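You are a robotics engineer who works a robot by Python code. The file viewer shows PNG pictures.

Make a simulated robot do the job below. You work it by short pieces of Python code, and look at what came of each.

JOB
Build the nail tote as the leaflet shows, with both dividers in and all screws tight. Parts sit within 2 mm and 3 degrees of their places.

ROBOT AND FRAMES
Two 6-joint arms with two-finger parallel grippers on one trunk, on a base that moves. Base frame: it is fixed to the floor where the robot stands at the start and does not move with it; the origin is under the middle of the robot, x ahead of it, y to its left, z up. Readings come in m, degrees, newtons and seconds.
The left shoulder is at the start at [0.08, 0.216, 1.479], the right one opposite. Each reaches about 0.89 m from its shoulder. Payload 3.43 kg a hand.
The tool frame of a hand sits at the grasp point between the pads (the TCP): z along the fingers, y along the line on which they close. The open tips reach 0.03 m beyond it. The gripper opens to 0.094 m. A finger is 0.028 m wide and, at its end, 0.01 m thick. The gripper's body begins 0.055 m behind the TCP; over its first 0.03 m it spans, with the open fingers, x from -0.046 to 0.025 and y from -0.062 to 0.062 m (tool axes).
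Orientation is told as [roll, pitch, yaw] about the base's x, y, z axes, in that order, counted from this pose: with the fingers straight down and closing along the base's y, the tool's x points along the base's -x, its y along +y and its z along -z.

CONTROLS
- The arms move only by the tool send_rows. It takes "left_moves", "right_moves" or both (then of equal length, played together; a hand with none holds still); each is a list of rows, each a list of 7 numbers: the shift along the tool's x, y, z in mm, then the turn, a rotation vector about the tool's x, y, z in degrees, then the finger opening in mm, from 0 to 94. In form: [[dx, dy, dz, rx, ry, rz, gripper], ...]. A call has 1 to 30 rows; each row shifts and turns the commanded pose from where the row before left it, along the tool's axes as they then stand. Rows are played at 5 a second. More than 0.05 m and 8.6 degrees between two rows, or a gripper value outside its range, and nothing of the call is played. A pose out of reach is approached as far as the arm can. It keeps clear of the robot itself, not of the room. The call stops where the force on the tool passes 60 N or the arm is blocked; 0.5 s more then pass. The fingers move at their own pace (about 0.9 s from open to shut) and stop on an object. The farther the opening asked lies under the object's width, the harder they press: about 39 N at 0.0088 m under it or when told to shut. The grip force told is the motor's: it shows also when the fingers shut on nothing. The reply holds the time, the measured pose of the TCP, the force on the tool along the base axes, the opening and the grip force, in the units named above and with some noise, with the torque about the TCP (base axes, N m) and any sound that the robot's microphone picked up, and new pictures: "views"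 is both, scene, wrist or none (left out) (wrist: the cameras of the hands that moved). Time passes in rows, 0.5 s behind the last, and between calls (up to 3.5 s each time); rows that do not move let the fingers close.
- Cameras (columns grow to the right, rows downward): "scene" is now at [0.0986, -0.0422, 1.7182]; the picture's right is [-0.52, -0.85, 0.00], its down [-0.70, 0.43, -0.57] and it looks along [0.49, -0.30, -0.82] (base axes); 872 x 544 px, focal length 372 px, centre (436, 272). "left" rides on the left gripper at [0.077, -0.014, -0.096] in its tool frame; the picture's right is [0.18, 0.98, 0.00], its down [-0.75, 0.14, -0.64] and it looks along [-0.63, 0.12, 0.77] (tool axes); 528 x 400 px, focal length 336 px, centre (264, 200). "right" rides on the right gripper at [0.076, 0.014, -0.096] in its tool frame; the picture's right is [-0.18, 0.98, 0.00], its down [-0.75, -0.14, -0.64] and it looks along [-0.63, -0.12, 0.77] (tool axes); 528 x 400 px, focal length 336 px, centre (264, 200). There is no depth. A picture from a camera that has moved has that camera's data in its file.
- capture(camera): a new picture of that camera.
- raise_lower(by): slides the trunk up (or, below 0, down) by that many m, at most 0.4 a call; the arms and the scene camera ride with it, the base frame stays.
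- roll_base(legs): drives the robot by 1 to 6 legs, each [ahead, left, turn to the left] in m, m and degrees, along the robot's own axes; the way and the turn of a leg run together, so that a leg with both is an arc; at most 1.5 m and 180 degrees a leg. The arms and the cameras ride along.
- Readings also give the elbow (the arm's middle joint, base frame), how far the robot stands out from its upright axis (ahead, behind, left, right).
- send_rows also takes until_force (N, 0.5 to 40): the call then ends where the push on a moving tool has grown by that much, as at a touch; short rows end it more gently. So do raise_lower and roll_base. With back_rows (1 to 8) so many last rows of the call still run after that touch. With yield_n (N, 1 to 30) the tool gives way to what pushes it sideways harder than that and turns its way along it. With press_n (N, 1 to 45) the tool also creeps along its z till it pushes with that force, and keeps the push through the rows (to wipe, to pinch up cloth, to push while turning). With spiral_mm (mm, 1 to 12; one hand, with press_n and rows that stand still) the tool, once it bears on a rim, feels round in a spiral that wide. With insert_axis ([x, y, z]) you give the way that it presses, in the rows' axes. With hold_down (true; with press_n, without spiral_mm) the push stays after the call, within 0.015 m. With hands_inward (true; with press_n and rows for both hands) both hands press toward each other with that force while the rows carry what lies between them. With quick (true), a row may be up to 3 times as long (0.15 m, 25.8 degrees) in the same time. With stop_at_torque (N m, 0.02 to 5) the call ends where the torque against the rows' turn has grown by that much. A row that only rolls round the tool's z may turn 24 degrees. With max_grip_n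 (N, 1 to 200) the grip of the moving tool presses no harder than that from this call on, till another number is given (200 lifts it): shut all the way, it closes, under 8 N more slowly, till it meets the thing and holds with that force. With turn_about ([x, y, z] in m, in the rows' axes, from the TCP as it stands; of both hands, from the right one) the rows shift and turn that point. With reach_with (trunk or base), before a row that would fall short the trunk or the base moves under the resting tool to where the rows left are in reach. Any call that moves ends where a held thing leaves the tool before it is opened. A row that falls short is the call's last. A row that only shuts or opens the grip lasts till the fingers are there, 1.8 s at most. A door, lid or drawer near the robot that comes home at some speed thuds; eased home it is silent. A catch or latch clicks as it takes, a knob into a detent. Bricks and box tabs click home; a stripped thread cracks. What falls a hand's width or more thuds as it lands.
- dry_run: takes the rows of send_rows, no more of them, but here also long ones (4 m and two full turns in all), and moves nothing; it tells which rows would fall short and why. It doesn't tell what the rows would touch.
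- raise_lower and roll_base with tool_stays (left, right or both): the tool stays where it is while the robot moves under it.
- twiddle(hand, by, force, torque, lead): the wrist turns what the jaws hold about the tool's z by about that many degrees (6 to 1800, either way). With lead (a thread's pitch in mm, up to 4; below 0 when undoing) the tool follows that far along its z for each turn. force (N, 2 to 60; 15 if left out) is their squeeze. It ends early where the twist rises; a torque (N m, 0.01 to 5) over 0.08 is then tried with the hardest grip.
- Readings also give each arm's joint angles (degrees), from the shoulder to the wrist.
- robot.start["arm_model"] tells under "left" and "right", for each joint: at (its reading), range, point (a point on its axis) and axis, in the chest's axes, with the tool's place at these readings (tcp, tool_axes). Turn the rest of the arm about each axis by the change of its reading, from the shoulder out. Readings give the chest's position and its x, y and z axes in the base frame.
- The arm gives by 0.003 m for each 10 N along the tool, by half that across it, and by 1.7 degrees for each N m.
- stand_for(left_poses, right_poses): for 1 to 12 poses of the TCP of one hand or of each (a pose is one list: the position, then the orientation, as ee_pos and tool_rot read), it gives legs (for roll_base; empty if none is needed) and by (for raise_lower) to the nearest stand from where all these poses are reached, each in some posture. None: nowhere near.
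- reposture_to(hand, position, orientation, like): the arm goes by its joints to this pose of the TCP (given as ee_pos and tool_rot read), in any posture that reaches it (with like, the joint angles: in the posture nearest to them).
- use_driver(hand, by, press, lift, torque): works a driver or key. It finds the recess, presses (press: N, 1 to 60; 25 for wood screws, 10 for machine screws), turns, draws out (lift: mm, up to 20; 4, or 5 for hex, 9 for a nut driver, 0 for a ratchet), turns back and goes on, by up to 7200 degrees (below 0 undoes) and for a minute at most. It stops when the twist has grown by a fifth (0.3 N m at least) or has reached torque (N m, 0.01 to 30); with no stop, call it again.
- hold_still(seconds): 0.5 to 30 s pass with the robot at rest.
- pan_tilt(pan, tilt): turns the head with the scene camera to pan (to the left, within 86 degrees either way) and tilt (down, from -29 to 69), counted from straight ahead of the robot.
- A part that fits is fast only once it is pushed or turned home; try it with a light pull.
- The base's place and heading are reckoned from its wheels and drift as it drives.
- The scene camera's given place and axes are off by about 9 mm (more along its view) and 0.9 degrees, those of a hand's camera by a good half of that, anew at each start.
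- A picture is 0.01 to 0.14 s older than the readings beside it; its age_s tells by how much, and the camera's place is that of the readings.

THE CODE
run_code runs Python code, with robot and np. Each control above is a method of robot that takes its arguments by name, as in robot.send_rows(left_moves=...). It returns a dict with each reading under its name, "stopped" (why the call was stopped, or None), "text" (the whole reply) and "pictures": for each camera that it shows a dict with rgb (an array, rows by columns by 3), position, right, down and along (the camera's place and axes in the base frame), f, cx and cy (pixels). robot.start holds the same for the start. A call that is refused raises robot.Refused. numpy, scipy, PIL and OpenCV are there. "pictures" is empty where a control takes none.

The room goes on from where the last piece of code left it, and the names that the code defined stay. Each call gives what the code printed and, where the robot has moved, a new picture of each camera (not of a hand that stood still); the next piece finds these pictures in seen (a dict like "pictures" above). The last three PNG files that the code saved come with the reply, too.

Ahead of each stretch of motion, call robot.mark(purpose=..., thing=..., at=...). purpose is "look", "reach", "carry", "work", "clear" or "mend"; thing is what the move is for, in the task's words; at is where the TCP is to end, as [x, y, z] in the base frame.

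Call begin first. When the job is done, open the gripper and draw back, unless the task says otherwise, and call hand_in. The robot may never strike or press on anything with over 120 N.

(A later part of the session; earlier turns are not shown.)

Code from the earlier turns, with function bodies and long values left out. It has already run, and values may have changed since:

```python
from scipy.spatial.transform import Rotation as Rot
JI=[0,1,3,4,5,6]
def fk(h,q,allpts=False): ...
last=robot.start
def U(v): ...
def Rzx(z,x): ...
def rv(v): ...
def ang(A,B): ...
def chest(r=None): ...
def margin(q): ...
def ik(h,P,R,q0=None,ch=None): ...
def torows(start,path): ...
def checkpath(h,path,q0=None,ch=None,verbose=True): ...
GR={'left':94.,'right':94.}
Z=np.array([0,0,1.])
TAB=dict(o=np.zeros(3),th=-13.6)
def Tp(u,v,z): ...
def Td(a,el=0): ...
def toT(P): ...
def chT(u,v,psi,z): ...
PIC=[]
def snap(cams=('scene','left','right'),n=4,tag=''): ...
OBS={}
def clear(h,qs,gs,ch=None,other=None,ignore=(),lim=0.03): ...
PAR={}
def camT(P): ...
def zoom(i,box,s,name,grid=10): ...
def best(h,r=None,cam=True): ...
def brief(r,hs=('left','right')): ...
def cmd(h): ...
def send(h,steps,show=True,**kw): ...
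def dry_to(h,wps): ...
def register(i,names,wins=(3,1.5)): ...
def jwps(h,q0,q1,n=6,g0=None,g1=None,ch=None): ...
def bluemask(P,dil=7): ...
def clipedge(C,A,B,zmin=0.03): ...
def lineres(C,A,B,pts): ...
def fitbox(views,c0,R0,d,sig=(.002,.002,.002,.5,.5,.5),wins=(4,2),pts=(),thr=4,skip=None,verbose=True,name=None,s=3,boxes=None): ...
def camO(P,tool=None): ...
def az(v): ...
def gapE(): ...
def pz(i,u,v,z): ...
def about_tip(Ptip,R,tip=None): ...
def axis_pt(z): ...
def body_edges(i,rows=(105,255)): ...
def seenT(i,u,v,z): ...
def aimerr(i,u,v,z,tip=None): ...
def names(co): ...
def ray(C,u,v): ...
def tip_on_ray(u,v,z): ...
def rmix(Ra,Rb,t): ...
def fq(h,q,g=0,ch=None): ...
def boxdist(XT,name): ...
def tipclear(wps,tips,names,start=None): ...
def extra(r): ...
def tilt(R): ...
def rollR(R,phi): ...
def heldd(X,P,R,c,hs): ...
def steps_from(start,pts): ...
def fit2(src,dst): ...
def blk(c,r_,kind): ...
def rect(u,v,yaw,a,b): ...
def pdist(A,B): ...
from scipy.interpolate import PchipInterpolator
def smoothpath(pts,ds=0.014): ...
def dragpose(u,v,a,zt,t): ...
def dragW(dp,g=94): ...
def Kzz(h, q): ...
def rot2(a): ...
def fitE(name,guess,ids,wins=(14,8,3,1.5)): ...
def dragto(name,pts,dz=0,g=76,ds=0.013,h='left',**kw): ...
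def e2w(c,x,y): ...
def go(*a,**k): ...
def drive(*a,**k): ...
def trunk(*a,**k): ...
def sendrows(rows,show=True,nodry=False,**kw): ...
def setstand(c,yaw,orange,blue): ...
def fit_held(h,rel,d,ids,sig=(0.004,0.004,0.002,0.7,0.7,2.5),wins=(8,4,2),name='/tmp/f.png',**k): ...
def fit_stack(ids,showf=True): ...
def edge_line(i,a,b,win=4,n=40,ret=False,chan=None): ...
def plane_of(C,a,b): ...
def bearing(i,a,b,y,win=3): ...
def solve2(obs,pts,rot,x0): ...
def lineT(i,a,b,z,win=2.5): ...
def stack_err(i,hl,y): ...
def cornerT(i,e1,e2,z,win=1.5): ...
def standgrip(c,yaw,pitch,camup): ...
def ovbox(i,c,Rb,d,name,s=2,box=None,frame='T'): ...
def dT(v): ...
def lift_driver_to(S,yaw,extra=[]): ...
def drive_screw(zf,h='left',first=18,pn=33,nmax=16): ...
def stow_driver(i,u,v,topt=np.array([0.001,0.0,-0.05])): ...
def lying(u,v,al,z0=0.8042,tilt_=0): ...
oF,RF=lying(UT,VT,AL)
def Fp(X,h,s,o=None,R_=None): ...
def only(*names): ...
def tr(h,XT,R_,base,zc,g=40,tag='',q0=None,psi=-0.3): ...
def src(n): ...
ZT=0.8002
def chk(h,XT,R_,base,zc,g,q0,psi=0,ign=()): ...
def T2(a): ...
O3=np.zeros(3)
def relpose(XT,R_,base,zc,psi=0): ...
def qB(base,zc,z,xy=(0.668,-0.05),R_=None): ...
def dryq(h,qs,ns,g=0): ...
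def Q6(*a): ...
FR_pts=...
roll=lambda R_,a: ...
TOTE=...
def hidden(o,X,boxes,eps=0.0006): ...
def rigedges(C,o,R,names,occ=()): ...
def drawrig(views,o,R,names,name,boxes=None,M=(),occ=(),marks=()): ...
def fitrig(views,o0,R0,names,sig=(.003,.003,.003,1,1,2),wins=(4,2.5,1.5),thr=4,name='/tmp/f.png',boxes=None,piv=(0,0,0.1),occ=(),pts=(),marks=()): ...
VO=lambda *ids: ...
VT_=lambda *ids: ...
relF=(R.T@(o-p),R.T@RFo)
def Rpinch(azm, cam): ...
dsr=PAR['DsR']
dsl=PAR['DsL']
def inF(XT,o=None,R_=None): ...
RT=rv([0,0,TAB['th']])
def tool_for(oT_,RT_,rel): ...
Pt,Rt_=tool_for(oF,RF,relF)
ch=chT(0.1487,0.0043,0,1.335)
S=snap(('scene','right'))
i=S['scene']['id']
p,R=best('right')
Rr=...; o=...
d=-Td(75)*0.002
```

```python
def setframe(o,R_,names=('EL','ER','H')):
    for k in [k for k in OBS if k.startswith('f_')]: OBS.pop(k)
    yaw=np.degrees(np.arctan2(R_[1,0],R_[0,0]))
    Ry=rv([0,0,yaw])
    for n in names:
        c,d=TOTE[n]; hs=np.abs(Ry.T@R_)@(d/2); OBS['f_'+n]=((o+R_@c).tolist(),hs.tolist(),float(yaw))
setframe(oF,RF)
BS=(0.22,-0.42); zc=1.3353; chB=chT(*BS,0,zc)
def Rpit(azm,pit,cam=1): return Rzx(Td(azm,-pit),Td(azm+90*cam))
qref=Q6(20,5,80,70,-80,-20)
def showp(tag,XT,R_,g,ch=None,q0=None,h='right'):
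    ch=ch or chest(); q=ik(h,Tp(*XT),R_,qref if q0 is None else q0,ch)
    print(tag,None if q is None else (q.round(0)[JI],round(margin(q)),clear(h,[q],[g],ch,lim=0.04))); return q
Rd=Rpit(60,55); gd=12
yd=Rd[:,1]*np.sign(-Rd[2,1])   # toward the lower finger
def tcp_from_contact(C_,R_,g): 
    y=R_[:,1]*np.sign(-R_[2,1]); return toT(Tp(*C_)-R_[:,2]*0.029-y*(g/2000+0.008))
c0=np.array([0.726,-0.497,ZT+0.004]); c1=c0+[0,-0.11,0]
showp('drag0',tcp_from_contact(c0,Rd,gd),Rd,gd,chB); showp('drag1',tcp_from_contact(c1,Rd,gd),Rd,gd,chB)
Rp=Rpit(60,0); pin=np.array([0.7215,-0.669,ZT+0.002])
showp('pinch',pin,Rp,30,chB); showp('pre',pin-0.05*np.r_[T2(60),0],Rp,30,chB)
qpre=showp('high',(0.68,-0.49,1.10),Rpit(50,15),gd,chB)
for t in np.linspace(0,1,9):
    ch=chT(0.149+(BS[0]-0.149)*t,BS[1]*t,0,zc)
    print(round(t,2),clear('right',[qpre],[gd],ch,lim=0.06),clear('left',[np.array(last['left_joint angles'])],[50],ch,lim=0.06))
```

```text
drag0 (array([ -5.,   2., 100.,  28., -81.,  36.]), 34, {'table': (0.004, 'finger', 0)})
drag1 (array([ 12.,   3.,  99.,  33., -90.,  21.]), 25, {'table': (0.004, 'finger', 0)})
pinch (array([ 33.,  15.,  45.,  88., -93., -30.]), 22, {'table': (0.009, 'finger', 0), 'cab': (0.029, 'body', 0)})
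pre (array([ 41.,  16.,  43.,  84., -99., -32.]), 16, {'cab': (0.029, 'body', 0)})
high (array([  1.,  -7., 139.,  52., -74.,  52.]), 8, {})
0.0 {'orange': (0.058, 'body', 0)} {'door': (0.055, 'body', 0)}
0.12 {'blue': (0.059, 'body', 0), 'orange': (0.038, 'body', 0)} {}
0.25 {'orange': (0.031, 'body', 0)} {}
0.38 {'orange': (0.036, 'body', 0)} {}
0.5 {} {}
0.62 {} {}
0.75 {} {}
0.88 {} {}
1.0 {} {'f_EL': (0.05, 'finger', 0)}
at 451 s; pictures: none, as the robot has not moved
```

```python
qhi=showp('high',(0.695,-0.49,1.118),Rpit(45,-3),gd,chB)
pc,Rc=cmd('right'); qR0=np.array(last['right_joint angles']); a_=Rc[:,2]*[1,1,0]
w=[(pc-Z*0.0012-a_*0.03,Rc,46),(pc+Z*0.003-a_*0.062,Rc,46),(pc+Z*0.05-a_*0.068,Rc,40)]
qa=ik('right',w[-1][0],Rc,qR0); print(qa.round(0))
qb=Q6(-40,-13,123,92,54,-19); qc=Q6(-22,-10,128,86,0,-10)
w+=jwps('right',qa,qb,3,40,30)+jwps('right',qb,qc,3,30,20)+jwps('right',qc,qhi,4,20,gd)
for P_,R_,_ in w: print(toT(P_).round(3),'az %.0f el %.0f'%(az(R_[:,2]),np.degrees(np.arcsin(R_[2,2]))),'x el %.0f'%np.degrees(np.arcsin(R_[2,0])))
GR['right']=46
P_=go(right=w,dry=True)
GR['right']=0
q=qR0
for p_ in P_['right']:
    q=ik('right',p_[0],p_[1],q); print(q.round(0)[JI],toT(p_[0]).round(3))
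```

```text
high (array([ -0., -12., 133.,  65., -51.,  39.]), 14, {})
[-52. -11.   0.  99.  88.  65.   3.]
[ 0.638 -0.047  0.874] az -14 el 1 x el -0
[ 0.607 -0.039  0.879] az -14 el 1 x el -0
[ 0.601 -0.038  0.926] az -14 el 1 x el -0
[ 0.615 -0.052  0.975] az -14 el 3 x el -0
[ 0.624 -0.071  1.028] az -14 el 6 x el -1
[ 0.625 -0.095  1.084] az -15 el 10 x el -1
[ 0.644 -0.077  1.125] az -4 el 18 x el -2
[ 0.65  -0.06   1.161] az 8 el 25 x el -6
[ 0.646 -0.044  1.185] az 22 el 28 x el -12
[ 0.641 -0.044  1.183] az 30 el 26 x el -12
[ 0.635 -0.046  1.171] az 37 el 21 x el -11
[ 0.63  -0.053  1.148] az 42 el 13 x el -7
[ 0.622 -0.067  1.118] az 45 el 3 x el -0
right rows 20 min margin 13.5 max step 17.6 end [ -0. -12.   0. 133.  65. -51.  39.]
  near: {'table': (0.011, 'body', 0), 'dblock': (0.024, 'body', 0), 'f_H': (0.005, 'finger', 1), 'blue': (0.024, 'body', 6)}
right hand would fall short: row 14, 15, 16, 17, 18, 19 (row 14: the arm can't take that pose from this posture; short by 0.005 m and 6.0 degrees; another posture of the arm reaches the last pose; with reach_with the robot looks for a place from which the rows are in reach)
[-44.  -6.  84.  82.  58.  14.] [ 0.647 -0.049  0.875]
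[-50.  -9.  89.  85.  64.  11.] [ 0.612 -0.04   0.886]
[-51. -11.  98.  88.  65.   4.] [ 0.604 -0.04   0.923]
[-49. -12. 104.  89.  63.  -2.] [ 0.611 -0.048  0.96 ]
[-46. -12. 110.  90.  60.  -7.] [ 0.619 -0.06   0.996]
[-44. -13. 115.  91.  58. -12.] [ 0.623 -0.073  1.032]
[-41. -13. 121.  91.  55. -17.] [ 0.625 -0.088  1.068]
[-38. -13. 124.  91.  47. -18.] [ 0.632 -0.088  1.1  ]
[-35. -12. 125.  90.  38. -17.] [ 0.641 -0.08   1.12 ]
[-32. -12. 125.  89.  29. -15.] [ 0.646 -0.071  1.139]
[-29. -11. 126.  88.  20. -14.] [ 0.649 -0.062  1.156]
[-26. -11. 127.  88.  11. -12.] [ 0.649 -0.054  1.17 ]
[-23. -10. 128.  93.   2. -16.] [ 0.646 -0.046  1.181]
[-19. -10. 129.  79.  -8.   1.] [ 0.643 -0.044  1.184]
[-15. -11. 130.  77. -17.   8.] [ 0.639 -0.044  1.179]
[-11. -11. 131.  74. -26.  16.] [ 0.635 -0.047  1.169]
[ -8. -12. 132.  71. -34.  23.] [ 0.632 -0.051  1.156]
[ -4. -12. 133.  69. -41.  30.] [ 0.628 -0.057  1.141]
[ -2. -12. 133.  66. -48.  37.] [ 0.624 -0.064  1.125]
[ -0. -12. 133.  65. -51.  39.] [ 0.622 -0.067  1.118]
at 451 s; pictures: scene
```

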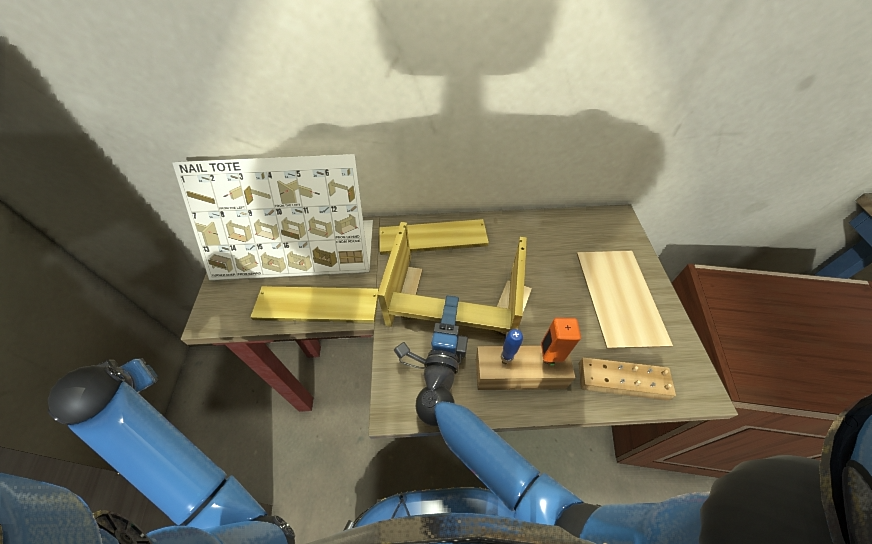

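```python
def jpath(h,qs,gs,ch=None,dmax=0.044,amax=7.8,cross=True):
    """rows along a smooth joint path through qs; no row lands near the wrist's straight point"""
    qs=np.array(qs,float); cp,cR=ch or chest()
    s=np.r_[0,np.cumsum(np.abs(np.diff(qs,axis=0)).max(1))]; f=PchipInterpolator(s,qs); ss=np.linspace(0,s[-1],300); Qs=f(ss); G=np.interp(ss,s,gs)
    F=[fk(h,q) for q in Qs]; c=np.r_[0,np.cumsum([max(np.linalg.norm(b[0]-a[0])/dmax,ang(a[1],b[1])/amax,np.abs(qb_-qa_).max()/17) for a,b,qa_,qb_ in zip(F[:-1],F[1:],Qs[:-1],Qs[1:])])]
    z=np.where(np.diff(np.sign(Qs[:,5]))!=0)[0]
    if cross and len(z):
        cz=c[z[0]]; n1=max(int(np.ceil(cz-0.5)),1); n2=max(int(np.ceil(c[-1]-cz-0.5)),1)
        cc=np.r_[np.linspace(0,cz-0.5,n1+1)[1:],np.linspace(cz+0.5,c[-1],n2+1)]
    else: cc=np.linspace(0,c[-1],int(np.ceil(c[-1]))+1)[1:]
    out=[];QQ=[]
    for x in cc:
        t=np.interp(x,c,ss); q=f(t); p,R=fk(h,q); out.append((cp+cR@p,cR@R,float(np.interp(t,s,gs)))); QQ.append(q)
    return out,QQ
def playrows(paths,dry=False,QQ=None,ignore=(),**kw):
    n=max(len(p) for p in paths.values()); rows={}
    for h,p in paths.items():
        p=list(p)+[p[-1]]*(n-len(p)); rows[h]=torows(cmd(h)+(GR[h],),p)
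        qs=checkpath(h,p); oh='left' if h=='right' else 'right'
        if qs is not None: print('  near',clear(h,qs,[x[2] for x in p],other=[(np.array(last[oh+'_joint angles']),GR[oh])],ignore=ignore))
        print('  max row',np.linalg.norm(np.array(rows[h])[:,:3],axis=1).max().round(1),np.linalg.norm(np.array(rows[h])[:,3:6],axis=1).max().round(1))
    if dry: print(robot.dry_run(**{h+'_moves':[list(map(float,x)) for x in v[:30]] for h,v in rows.items()})['text'][:500]); return rows
    for i in range(0,n,30):
        r=sendrows({h:rows[h][i:i+30] for h in rows},False,**kw)
        if r['stopped'] or 'out of reach' in r['text']: break
    brief(r)
    for h in paths:
        p,R=best(h); print('  ',h,'T',toT(p),'err mm',((p-paths[h][-1][0])*1000).round(1),'deg %.2f'%ang(R,paths[h][-1][1]))
    return r
w0=[(pc-Z*0.0012-a_*0.024,Rc,46),(pc+Z*0.001-a_*0.058,Rc,46),(pc+Z*0.035-a_*0.068,Rc,44)]
qa=ik('right',w0[-1][0],Rc,qR0)
wj,QQ=jpath('right',[qa,Q6(-45,-13,112,90,56,-8),Q6(-28,-11,123,84,0,2),qhi],[44,36,24,gd])
for q,p_ in zip(QQ,wj): print(q.round(0)[JI],toT(p_[0]).round(3))
rows=playrows({'right':w0+wj},dry=True)
```

```text
[-49. -12. 103.  88.  62.  -1.] [ 0.61  -0.047  0.948]
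[-47. -13. 109.  90.  59.  -7.] [ 0.616 -0.056  0.987]
[-43. -13. 114.  90.  51.  -8.] [ 0.628 -0.058  1.024]
[-40. -13. 117.  89.  42.  -7.] [ 0.638 -0.049  1.053]
[-38. -12. 118.  89.  34.  -6.] [ 0.644 -0.035  1.075]
[-35. -12. 119.  88.  25.  -4.] [ 0.646 -0.021  1.094]
[-33. -11. 121.  86.  16.  -2.] [ 0.645 -0.007  1.111]
[-30. -11. 122.  85.   6.   0.] [0.641 0.003 1.125]
[-26. -11. 124.  83.  -6.   4.] [0.635 0.005 1.142]
[-19. -11. 127.  79. -19.  12.] [ 0.629 -0.003  1.15 ]
[-12. -11. 130.  74. -32.  22.] [ 0.625 -0.022  1.145]
[ -6. -12. 132.  69. -43.  31.] [ 0.624 -0.044  1.133]
[ -0. -12. 133.  65. -51.  39.] [ 0.622 -0.067  1.118]
right rows 16 min margin 13.5 max step 13.3 end [ -0. -12.   0. 133.  65. -51.  39.]
  near {'table': (0.01, 'body', 0), 'dblock': (0.025, 'body', 0), 'f_H': (0.01, 'fingerb', 0)}
  max row 39.9 7.8
right hand would fall short: row 12, 13, 14, 15, 16 (row 12: the arm can't take that pose from this posture; short by 0.012 m and 5.0 degrees; another posture of the arm reaches the last pose; with reach_with the robot looks for a place from which the rows are in reach)
at 451 s; pictures: scene
```

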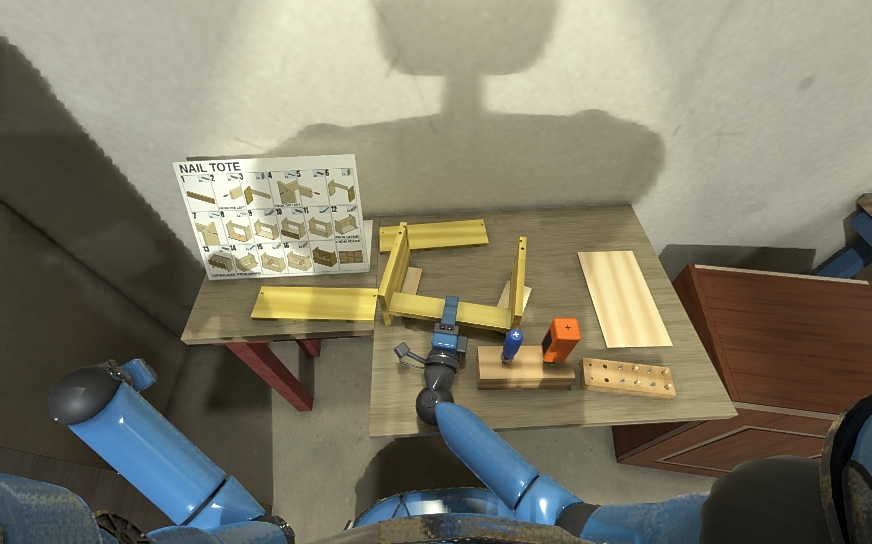

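```python
def bump(path,QQ,dp,dr=0):
    out=[]
    for (P_,R_,g_),q in zip(path,QQ):
        k=np.exp(-(q[5]/22)**2); ax=U(np.cross(Z,R_[:,2])); wr=P_-R_[:,2]*0.205; R2=rv(ax*dp*k)@R_@rv([0,0,dr*k]); out.append((wr+R2[:,2]*0.205,R2,g_))
    return out
def drytext(h,path):
    rows=torows(cmd(h)+(GR[h],),path); return robot.dry_run(**{h+'_moves':[list(map(float,x)) for x in rows[:30]]})['text']
for dp in (-3,-2,-1.5,-1,-0.5,0,0.5,1,1.5,2,3):
    print(dp,drytext('right',w0+bump(wj,QQ,dp))[:120])
```

```text
-3 right hand would fall short: row 12 (row 12: the arm can't take that pose from this posture; short by 0.012 m and 5.0 de
-2 right hand would fall short: row 12 (row 12: the arm can't take that pose from this posture; short by 0.008 m and 4.0 de
-1.5 every row is in reach
-1 every row is in reach
-0.5 right hand would fall short: row 12, 13, 14, 15, 16 (row 12: the arm can't take that pose from this posture; short by 0.
0 right hand would fall short: row 12, 13, 14, 15, 16 (row 12: the arm can't take that pose from this posture; short by 0.
0.5 right hand would fall short: row 12, 13, 14, 15, 16 (row 12: the arm can't take that pose from this posture; short by 0.
1 right hand would fall short: row 12, 13, 14, 15, 16 (row 12: the arm can't take that pose from this posture; short by 0.
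1.5 right hand would fall short: row 12, 13, 14, 15, 16 (row 12: the arm can't take that pose from this posture; short by 0.
2 right hand would fall short: row 12, 13, 14, 15, 16 (row 12: the arm can't take that pose from this posture; short by 0.
3 right hand would fall short: row 12, 13, 14, 15, 16 (row 12: the arm can't take that pose from this posture; short by 0.
at 451 s; pictures: scene
```

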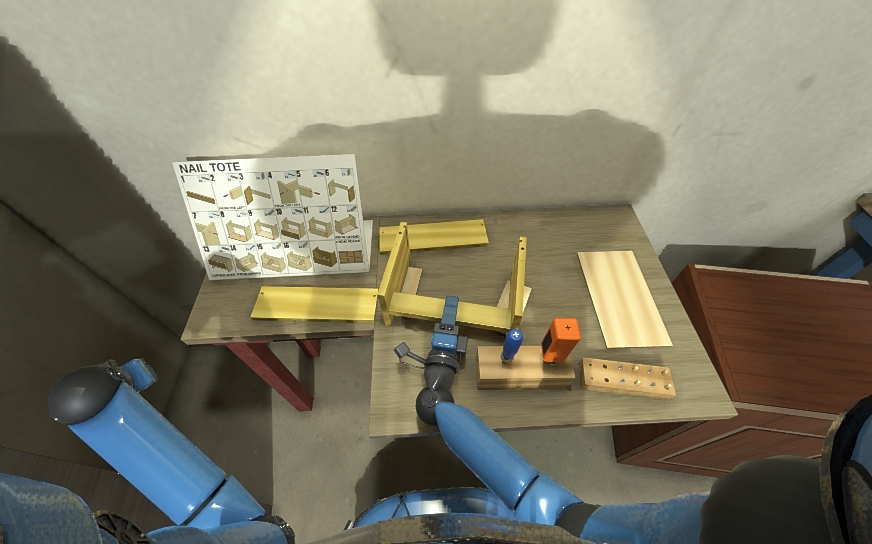

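```python
path=[(pc-Z*0.0012,Rc,0),(pc-Z*0.0012,Rc,46)]+w0+bump(wj,QQ,-1.25)
print(drytext('right',path))
robot.mark(purpose='clear',thing='frame (handle with both ends)',at=list(map(float,path[-1][0])))
r=playrows({'right':path})
print(r['right_joint angles'])
S=snap(('scene','right')); i=S['scene']['id']
oA,RA=fitrig(VT_(i),oF,RF,['EL','ER','H'],sig=(.004,.0004,.004,.15,2,.15))
print(oA,inF(oA),Rot.from_matrix(RF.T@RA).as_rotvec(degrees=True))
```

```text
every row is in reach
right rows 18 min margin 13.5 max step 19.9 end [ -0. -12.   0. 133.  65. -51.  39.]
  near {'table': (0.01, 'body', 2), 'dblock': (0.021, 'body', 1), 'f_H': (-0.014, 'fingerb', 0)}
  max row 39.9 7.7
t 455.5 stopped: None
  left [0.6422, 0.4174, 0.9342] [7.2, -34.2, 22.2] F [-0.3, -0.1, 0.4]  T [0.05, -0.02, 0.0] w 0.0498 gf 0.1
  right [0.591, -0.2049, 1.1174] [92.6, 0.3, -58.7] F [0.4, -1.3, -1.2]  T [0.01, 0.02, 0.02] w 0.0119 gf 0.1
  > stops so far: 2, the hardest at 89 N
   right T [ 0.6237 -0.0654  1.1177] err mm [ 1.8  1.4 -0.1] deg 0.43
[-0.8, -11.8, 0.0, 133.6, 64.2, -50.7, 40.2]
pics {'scene': 227, 'right': 228}
edges [13] rms 0.42 shift mm/deg [ 0.14 -0.14 -1.22  0.   -0.77 -0.02] +- [0.24 0.39 0.4  0.15 0.16 0.13]
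[ 0.8502 -0.0973  0.8743] [ 0.0015 -0.0001 -0.0012] [ 0.0045 -0.7733 -0.0184]
at 455 s; pictures: scene, right, f.png
```

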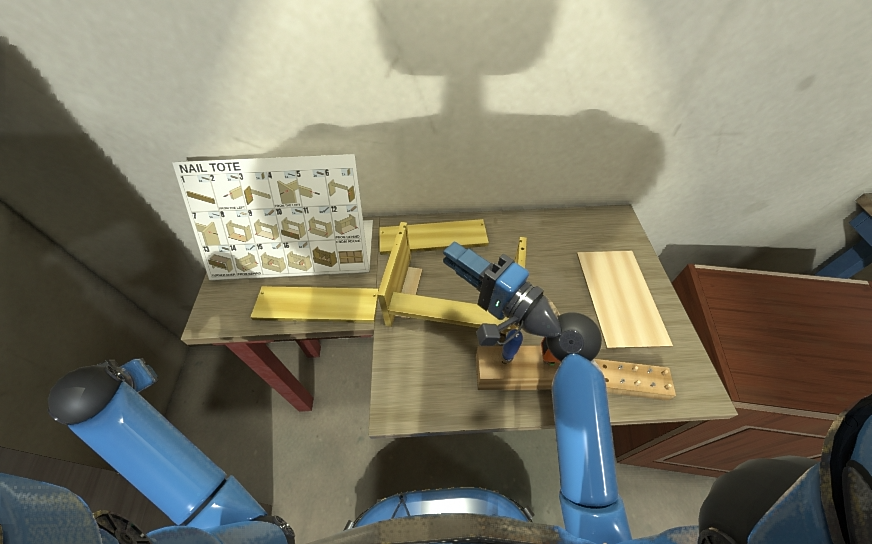

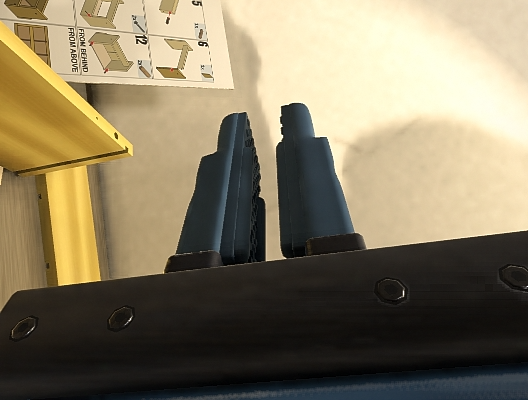

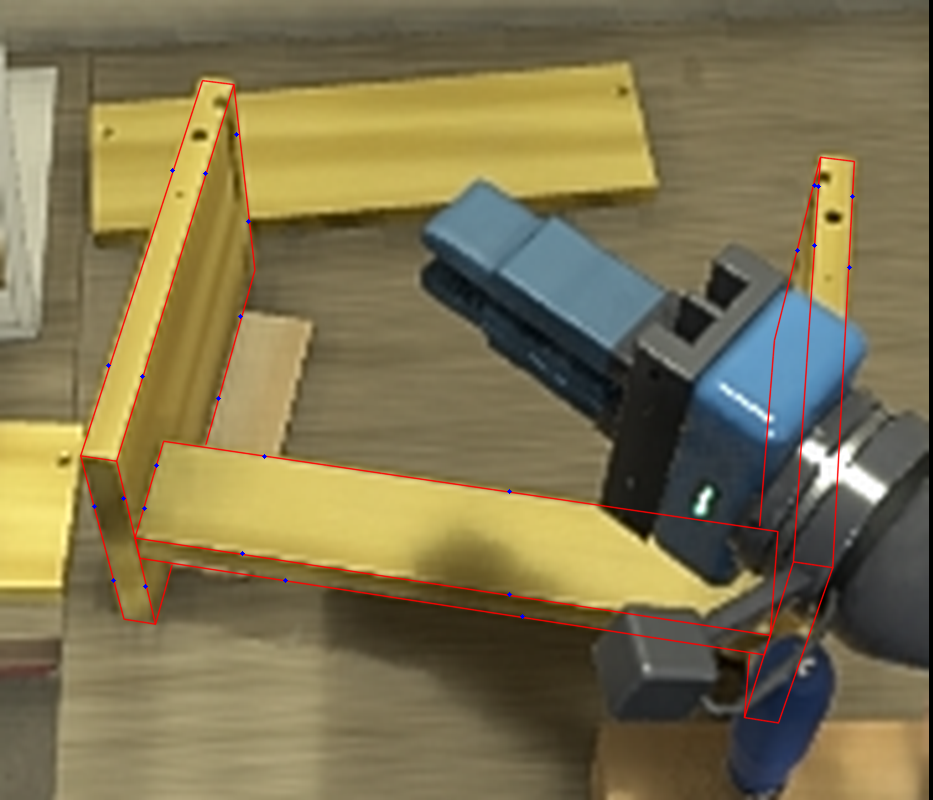

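```python
zoom(228,(20,90,150,185),9,'/tmp/a.png',False)
setframe(oA,RA)
for t in np.linspace(0,1,9):
    ch=chT(0.149+(BS[0]-0.149)*t,BS[1]*t,0,zc)
    print(round(t,2),clear('right',[np.array(last['right_joint angles'])],[gd],ch,lim=0.06),clear('left',[np.array(last['left_joint angles'])],[50],ch,lim=0.06))
robot.mark(purpose='reach',thing='bottom panel',at=list(map(float,Tp(*tcp_from_contact(c0,Rd,gd)))))
r=drive(BS[0],BS[1],0)
S=snap(('scene','right')); i=S['scene']['id']; register(i,['S1','S2','B'])
print('base',toT(last['chest position']), 'R',toT(best('right')[0]))
```

```text
0.0 {'blue': (0.054, 'body', 0), 'orange': (0.049, 'fore', 0)} {'door': (0.055, 'body', 0)}
0.12 {'blue': (0.054, 'body', 0), 'orange': (0.031, 'body', 0)} {}
0.25 {'orange': (0.025, 'body', 0)} {}
0.38 {'orange': (0.032, 'body', 0)} {}
0.5 {} {}
0.62 {} {}
0.75 {} {}
0.88 {} {}
1.0 {} {'f_EL': (0.049, 'finger', 0)}
t 458.7 stopped: None
  left [0.607, -0.0214, 0.9327] [7.2, -34.2, 22.1] F [0.2, -0.6, 0.8]  T [0.01, 0.01, 0.0] w 0.0498 gf 0.0
  right [0.5551, -0.6438, 1.1177] [92.7, 0.0, -58.7] F [0.1, 0.1, 0.6]  T [0.02, 0.02, -0.01] w 0.0119 gf 0.1
  > stops so far: 2, the hardest at 89 N
base [ 0.2156 -0.4305  1.3355] -0.2406336554895283
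pics {'scene': 229, 'right': 230}
rms 0.38
st11 [ 0.0035 -0.001  -0.2404] +- [0.0002 0.0005 0.0303]
base [ 0.2158 -0.4279  1.3355] R [ 0.6919 -0.4987  1.1183]
at 459 s; pictures: scene, right, left, a.png
```

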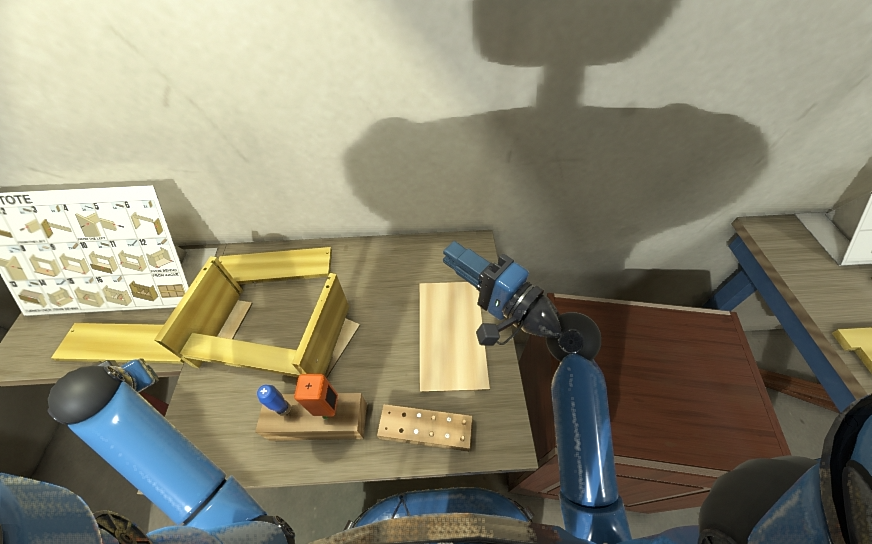

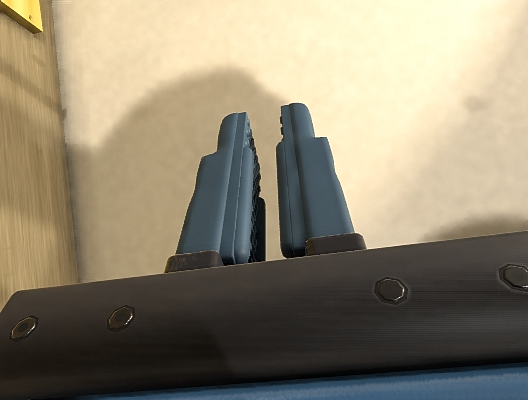

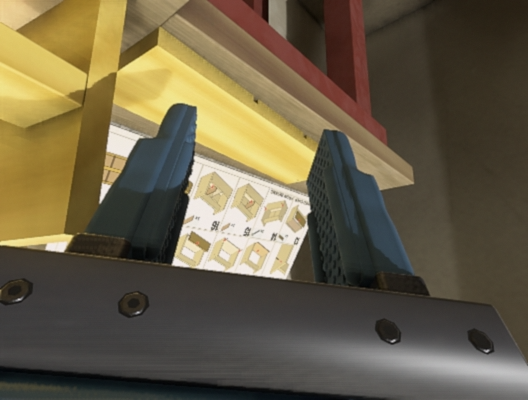

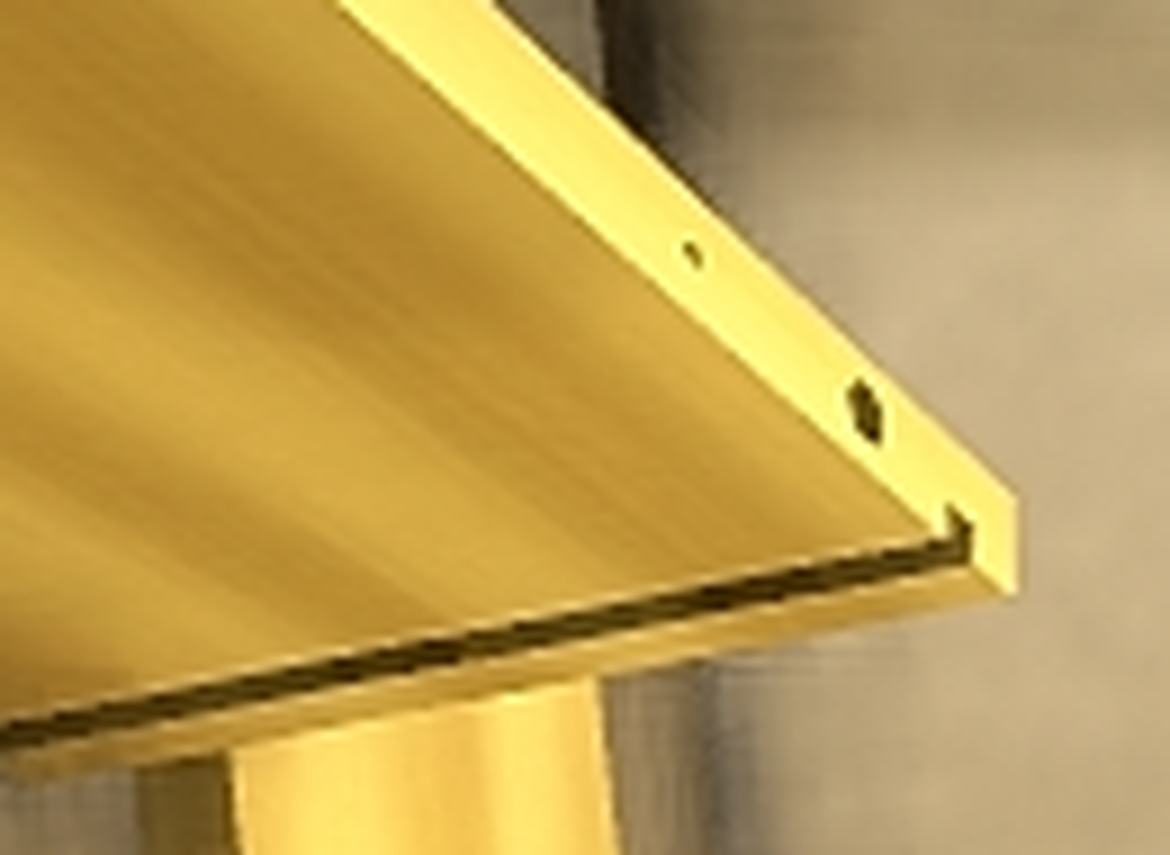

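```python
def pxF(i,u,v,axis,val,o,R_):
    """pixel to frame coordinates on the plane X[axis]=val"""
    C=camT(PIC[i]); oo,d=ray(C,u,v); oo=R_.T@(oo-o); d=R_.T@d; return oo+d*(val-oo[axis])/d[axis]
o2,R2_=fitrig(VT_(228),oA,RA,['EL'],sig=(.003,.0005,.003,.2,.7,.2),occ=('H',),name=None)
for nm,(x,y) in dict(corner_in=(1018,597),corner_out=(1018,497),g_far_in=(970,560),g_far_deep=(970,520),g_near_deep=(947,503),g_near_in=(946,538),dowel=(865,412),pilot=(693,254)).items():
    print(nm,(pxF(228,20+(x+0.5)/9-0.5,90+(y+0.5)/9-0.5,1,-0.07,o2,R2_)*1000).round(1))
print(fitE('Btmp',PAR['B'],[229],wins=(3,1.5)))
print(seenT(229,503,290,ZT),seenT(229,533,445,ZT))
P0=Tp(*tcp_from_contact(c0+[0,0,0.012],Rd,gd))
w=[(Tp(0.705,-0.505,0.97),Rpit(56,35),gd),(P0+Z*0.035,Rd,gd),(P0,Rd,gd)]
go(right=w,dry=True)
```

```text
edges [4] rms 1.02 shift mm/deg [-0.11  0.25 13.32  0.22 -0.19  0.27] +- [0.62 0.46 1.56 0.18 0.27 0.17]
corner_in [135.2 -70.  -15.5]
corner_out [150.4 -70.  -15.5]
g_far_in [134.5 -70.   -3.2]
g_far_deep [140.3 -70.   -3.2]
g_near_deep [139.8 -70.    2.5]
g_near_in [134.6 -70.    2.7]
dowel [142.2 -70.   21.6]
pilot [142.5 -70.   56.3]
rms 0.29
Btmp [ 0.7263 -0.4892 -2.6385] +- [0.0003 0.0003 0.1925]
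[ 0.7263 -0.4892 -2.6385]
[ 0.8347 -0.6322  0.8002] [ 0.4672 -0.6262  0.8002]
right rows 11 min margin 14.3 max step 6.2 end [ -7.   3.   0. 101.  28. -82.  38.]
  near: {'table': (0.016, 'finger', 10)}
every row is in reach
at 459 s; pictures: scene
```

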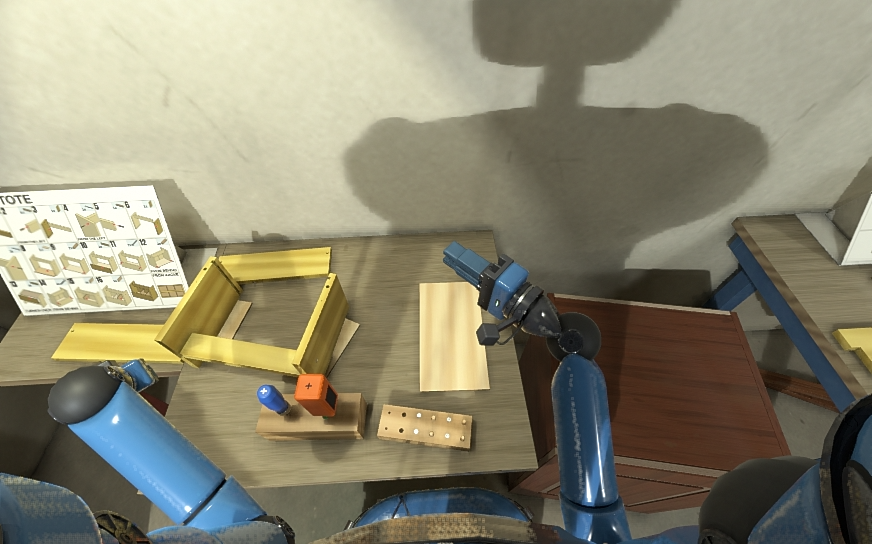

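```python
r=go(right=w)
r=send('right',[(-Z*0.006,O3,gd),(-Z*0.004,O3,gd)]+[(-Z*0.0015,O3,gd)]*6,until_force=5)
p,R=best('right'); print(toT(p), toT(p+R[:,2]*0.029))
```

```text
right rows 11 min margin 14.3 max step 6.2 end [ -7.   3.   0. 101.  28. -82.  38.]
  near: {'table': (0.016, 'finger', 10)}
t 461.3 stopped: None
  left [0.607, -0.0213, 0.9327] [7.2, -34.2, 22.1] F [-0.9, 0.2, -0.1]  T [0.0, -0.02, 0.02] w 0.0498 gf 0.0
  right [0.5845, -0.6523, 0.8481] [35.3, 0.1, -43.5] F [0.2, -0.1, -0.7]  T [0.0, -0.02, 0.0] w 0.0119 gf 0.2
  > stops so far: 2, the hardest at 89 N
   right T [ 0.723  -0.5006  0.848 ] err mm [-0.2  0.9  0.1] deg 0.32
t 462.5 stopped: stopped in row 3 (right hand): the force on the tool changed by as much as was asked; the commanded pose now lies on the row's line, as far along as the tool got
  left [0.6069, -0.0212, 0.9326] [7.2, -34.2, 22.1] F [0.2, -0.3, 0.2]  T [-0.02, 0.0, -0.01] w 0.0498 gf 0.0
  right [0.5853, -0.6532, 0.8395] [35.3, 0.0, -43.5] F [-0.1, 0.1, 1.2]  T [0.02, 0.0, 0.01] w 0.0118 gf 0.1
  > stops so far: 2, the hardest at 89 N
  > stopped in row 3 (right hand): the force on the tool changed by as much as was asked; the commanded pose now lies on the row's line, as far along as the tool got
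[ 0.7224 -0.501   0.8397] [ 0.7308 -0.4865  0.816 ]
at 462 s; pictures: scene, right
```

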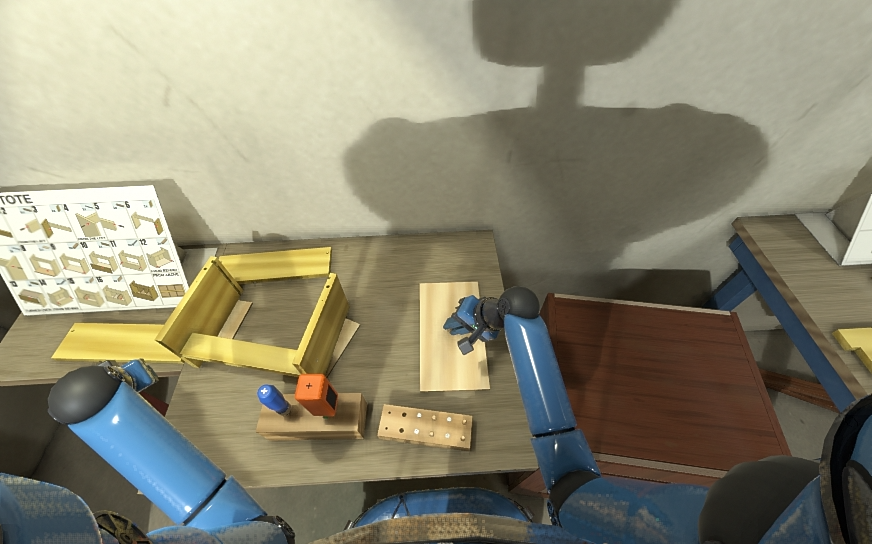

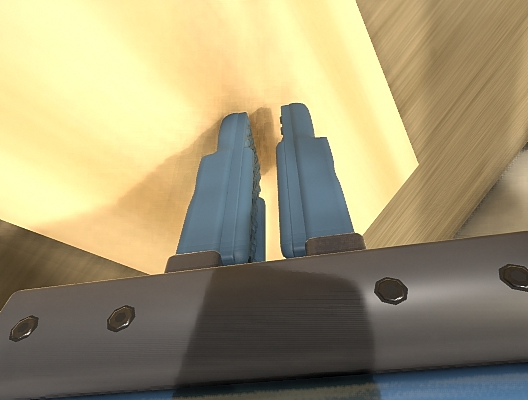

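```python
robot.mark(purpose='work',thing='bottom panel',at=list(map(float,p+Td(-90)*0.11)))
dv=Td(-90.5)
r=send('right',[(-Z*0.0025,O3,gd),(dv*0.005,O3,gd)]+[(dv*0.0125,O3,gd)]*4)
S=snap(('scene','right')); i=S['scene']['id']
print(fitE('Btmp',PAR['B']+[0,-0.052,0],[i],wins=(3,3,1.5)), toT(best('right')[0]))
```

```text
t 464.0 stopped: None
  left [0.6066, -0.021, 0.9327] [7.2, -34.3, 22.2] F [-0.1, 0.7, -1.1]  T [0.01, 0.01, 0.03] w 0.0498 gf 0.0
  right [0.5734, -0.7047, 0.8398] [35.5, 0.1, -43.4] F [0.9, 2.4, 5.0]  T [0.07, -0.01, 0.04] w 0.0114 gf 0.1
  > stops so far: 2, the hardest at 89 N
pics {'scene': 231, 'right': 232}
rms 0.18
Btmp [ 0.7277 -0.5425 -2.2067] +- [0.0003 0.0003 0.1978]
[ 0.7277 -0.5425 -2.2067] [ 0.7236 -0.5545  0.8399]
at 464 s; pictures: scene, right
```

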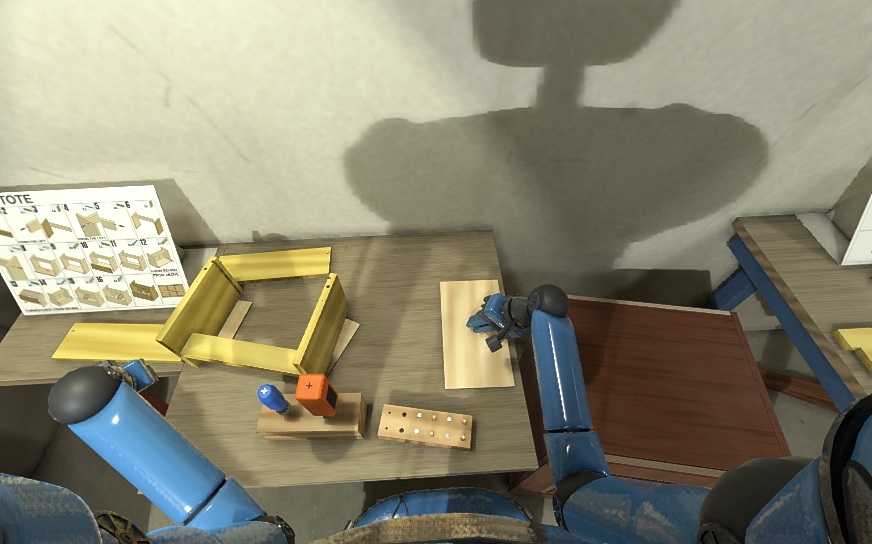

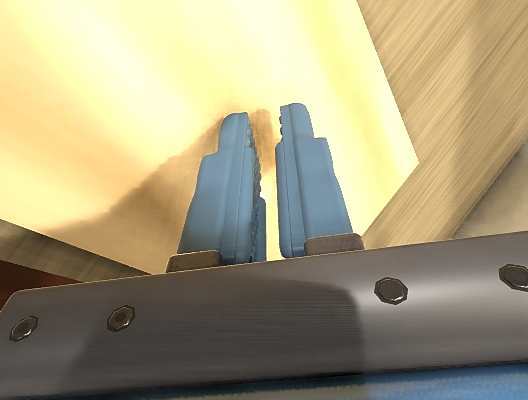

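```python
r=send('right',[(dv*0.013,O3,gd)]*4+[(dv*0.005,O3,gd)],show=False); print(r['right_force'])
pc,Rc=cmd('right'); t0=toT(pc)
pin=np.array([0.719,-0.669,ZT+0.002]); t60=np.r_[T2(60),0]
w=[(pc+Z*0.014,Rc,gd),(Tp(0.706,-0.675,0.852),Rpit(60,32),24),(Tp(*(pin-0.062*t60+[0,0,0.018])),Rpit(60,8),30),(Tp(*(pin-0.056*t60)),Rp,30)]
OBS['B']=([0.728,-0.5995,ZT+0.002],[0.14,0.075,0.002],-2.2)
go(right=w,dry=True)
```

```text
[-0.5, 3.1, 5.7]
right rows 9 min margin 16.0 max step 13.2 end [ 40.  15.   0.  44.  85. -99. -31.]
  near: {'table': (0.018, 'finger', 0), 'B': (0.005, 'finger', 4), 'cab': (0.029, 'body', 8)}
every row is in reach
at 465 s; pictures: scene, right
```

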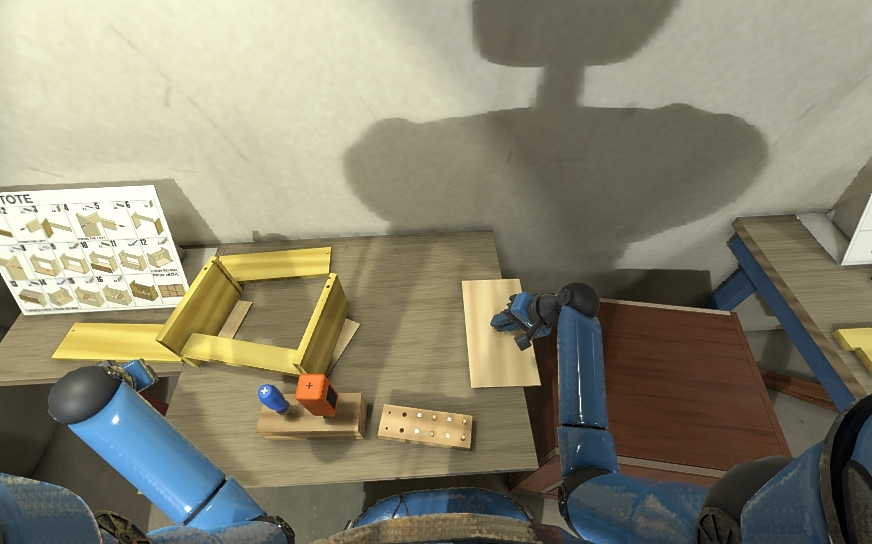

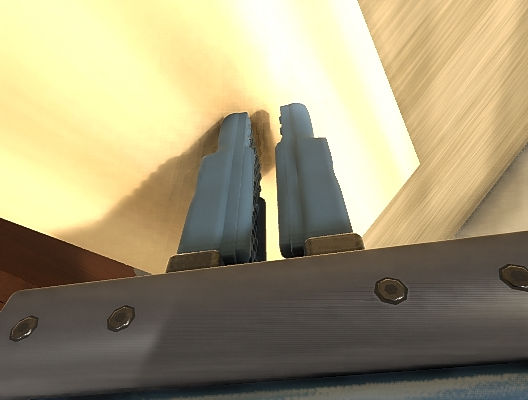

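```python
w=[(pc+Z*0.016,Rc,gd),(Tp(0.703,-0.685,0.858),Rpit(60,32),22),(Tp(*(pin-0.068*t60+[0,0,0.024])),Rpit(60,8),28),(Tp(*(pin-0.058*t60)),Rp,30)]
go(right=w,dry=True)
robot.mark(purpose='reach',thing='bottom panel',at=list(map(float,Tp(*pin))))
r=go(right=w)
S=snap(('scene','right')); i=S['scene']['id']; j=S['right']['id']
Bc=fitE('Btmp',[0.728,-0.5995,-2.2],[i],wins=(3,3,1.5)).copy(); print(Bc)
cB,RB=fitbox(VT_(j),np.array([Bc[0],Bc[1],ZT+0.002]),rv([0,0,Bc[2]]),(0.28,0.15,0.004),sig=(.002,.002,.002,.1,.1,.3),name='/tmp/f.png')
print(cB,toT(best('right')[0]))
```

```text
right rows 9 min margin 15.8 max step 13.8 end [ 41.  16.   0.  44.  85. -99. -31.]
  near: {'table': (0.02, 'finger', 0), 'B': (0.014, 'finger', 4), 'cab': (0.029, 'body', 8)}
every row is in reach
right rows 9 min margin 15.8 max step 13.8 end [ 41.  16.   0.  44.  85. -99. -31.]
  near: {'table': (0.02, 'finger', 0), 'B': (0.014, 'finger', 4), 'cab': (0.029, 'body', 8)}
t 468.7 stopped: None
  left [0.6089, -0.0209, 0.9319] [7.2, -34.2, 22.1] F [0.2, 0.2, 0.3]  T [0.0, 0.0, 0.03] w 0.0498 gf 0.1
  right [0.5031, -0.855, 0.8014] [89.5, 0.2, -43.7] F [-0.8, 1.0, 0.3]  T [0.03, -0.02, 0.05] w 0.0302 gf 0.0
  > stops so far: 2, the hardest at 89 N
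   right T [ 0.6907 -0.7172  0.8017] err mm [ 1.1  1.8 -0.5] deg 0.49
pics {'scene': 233, 'right': 234}
rms 0.42
Btmp [ 0.7258 -0.5992 -2.2992] +- [0.0003 0.0003 0.1779]
[ 0.7258 -0.5992 -2.2992]
edges [3] rms 1.23 shift mm/deg [ 0.22 -1.96  1.34  0.08 -0.02 -0.05] +- [1.96 1.63 0.19 0.08 0.08 0.29]
[ 0.726  -0.6012  0.8035] [ 0.6907 -0.7172  0.8017]
at 469 s; pictures: scene, right, f.png
```

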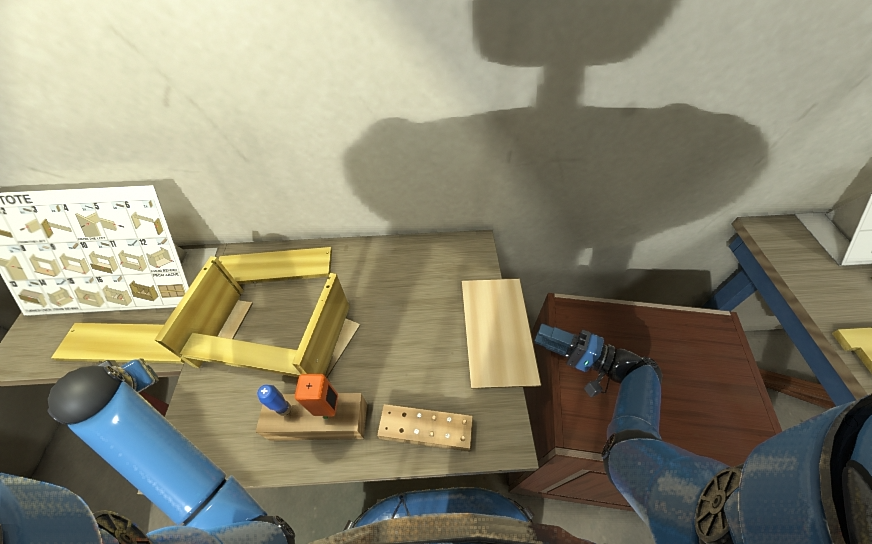

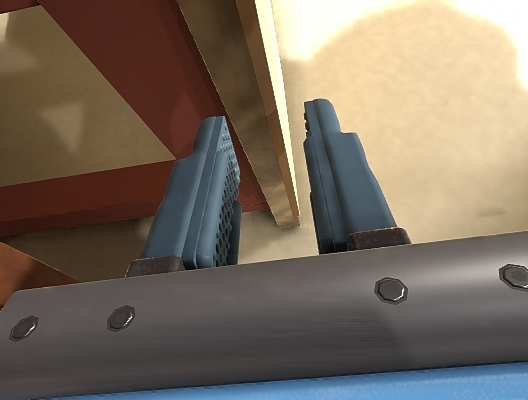

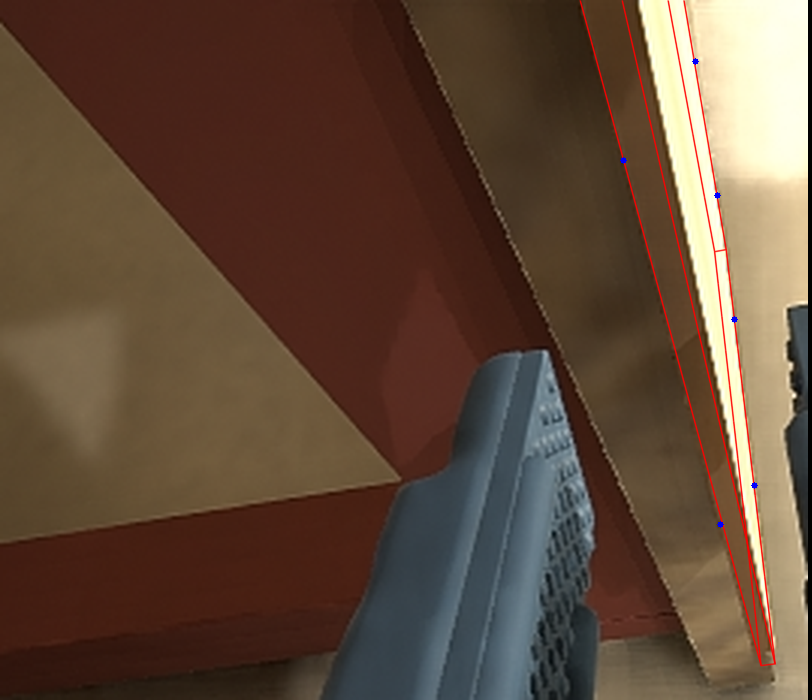

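```python
zoom(j,(220,0,330,240),4,'/tmp/a.png',False)
oB=np.array([Bc[0],Bc[1],ZT]); RB=rv([0,0,Bc[2]])
for a,b in [((234,5),(290,212)),((254,5),(294,212)),((271,5),(298,200))]:
    A,B_,s_,n_=edge_line(j,a,b,win=3)
    print(A.round(1),B_.round(1),s_,n_,(pxF(j,*A,1,-0.075,oB,RB)*1000).round(1),(pxF(j,*B_,1,-0.075,oB,RB)*1000).round(1))
```

```text
[236.3   4.4] [291.3 211.6] 0.19 38 [-65.3 -75.    0.9] [122.4 -75.   -0.2]
[255.6   4.7] [296.5 211.5] 0.32 38 [-63.8 -75.    6.6] [123.6 -75.    4. ]
[271.5   4.9] [298.4 199.9] 0.53 38 [-62.7 -75.   11.4] [ 99.1 -75.    7.4]
at 469 s; pictures: a.png
```

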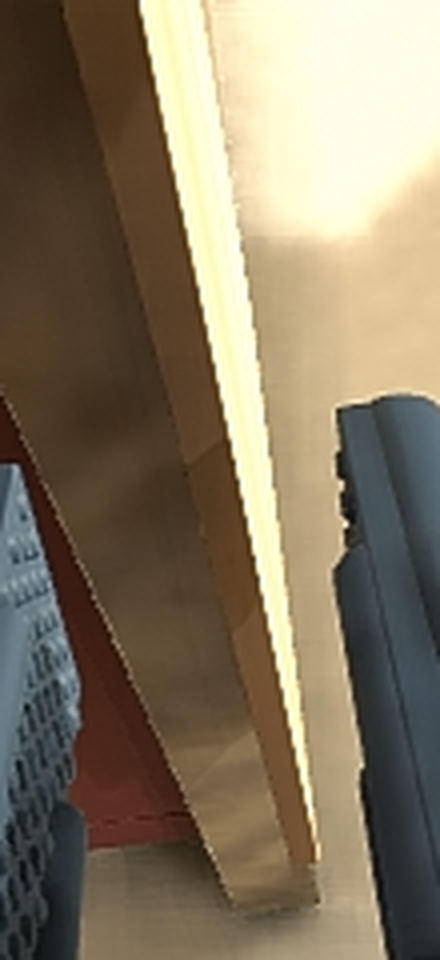

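```python
pin=np.array([0.7175,-0.6695,ZT+0.003]); pm,Rm=best('right'); d=Tp(*pin)-pm; print(d)
r=send('right',[(d*0.4,O3,26),(d*0.35,O3,22),(d*0.17,O3,20),(d*0.08,O3,20)])
print(toT(best('right')[0]))
if np.abs(r['right_force']).max()<3:
    r=send('right',[(O3,O3,0)])
S=snap(('scene','right')); i=S['scene']['id']; j=S['right']['id']
print(fitE('Btmp',Bc,[i],wins=(3,1.5)),toT(best('right')[0]))
```

```text
[0.0371 0.0402 0.0015]
t 470.0 stopped: None
  left [0.609, -0.0208, 0.9318] [7.2, -34.2, 22.1] F [0.1, -0.3, -0.8]  T [0.03, 0.0, -0.04] w 0.0498 gf 0.1
  right [0.5423, -0.8163, 0.8033] [89.5, 0.0, -43.5] F [0.3, 0.2, -0.6]  T [-0.03, -0.01, -0.02] w 0.02 gf 0.0
  > stops so far: 2, the hardest at 89 N
[ 0.719  -0.6702  0.8039]
t 470.7 stopped: None
  left [0.609, -0.0209, 0.9319] [7.2, -34.2, 22.1] F [-0.7, -0.2, -0.5] [-0.04, -0.34, -0.09] T [0.03, 0.02, -0.04] w 0.0498 gf 0.0
  right [0.5415, -0.8165, 0.8021] [89.5, 0.0, -43.5] F [-0.5, 0.3, 0.3] [0.1, -0.28, -0.06] T [0.01, -0.03, 0.01] w 0.0101 gf 38.9
  > stops so far: 2, the hardest at 89 N
pics {'scene': 235, 'right': 236}
rms 0.43
Btmp [ 0.7258 -0.5992 -2.2929] +- [0.0003 0.0003 0.1726]
[ 0.7258 -0.5992 -2.2929] [ 0.7193 -0.6703  0.8027]
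at 471 s; pictures: scene, right
```

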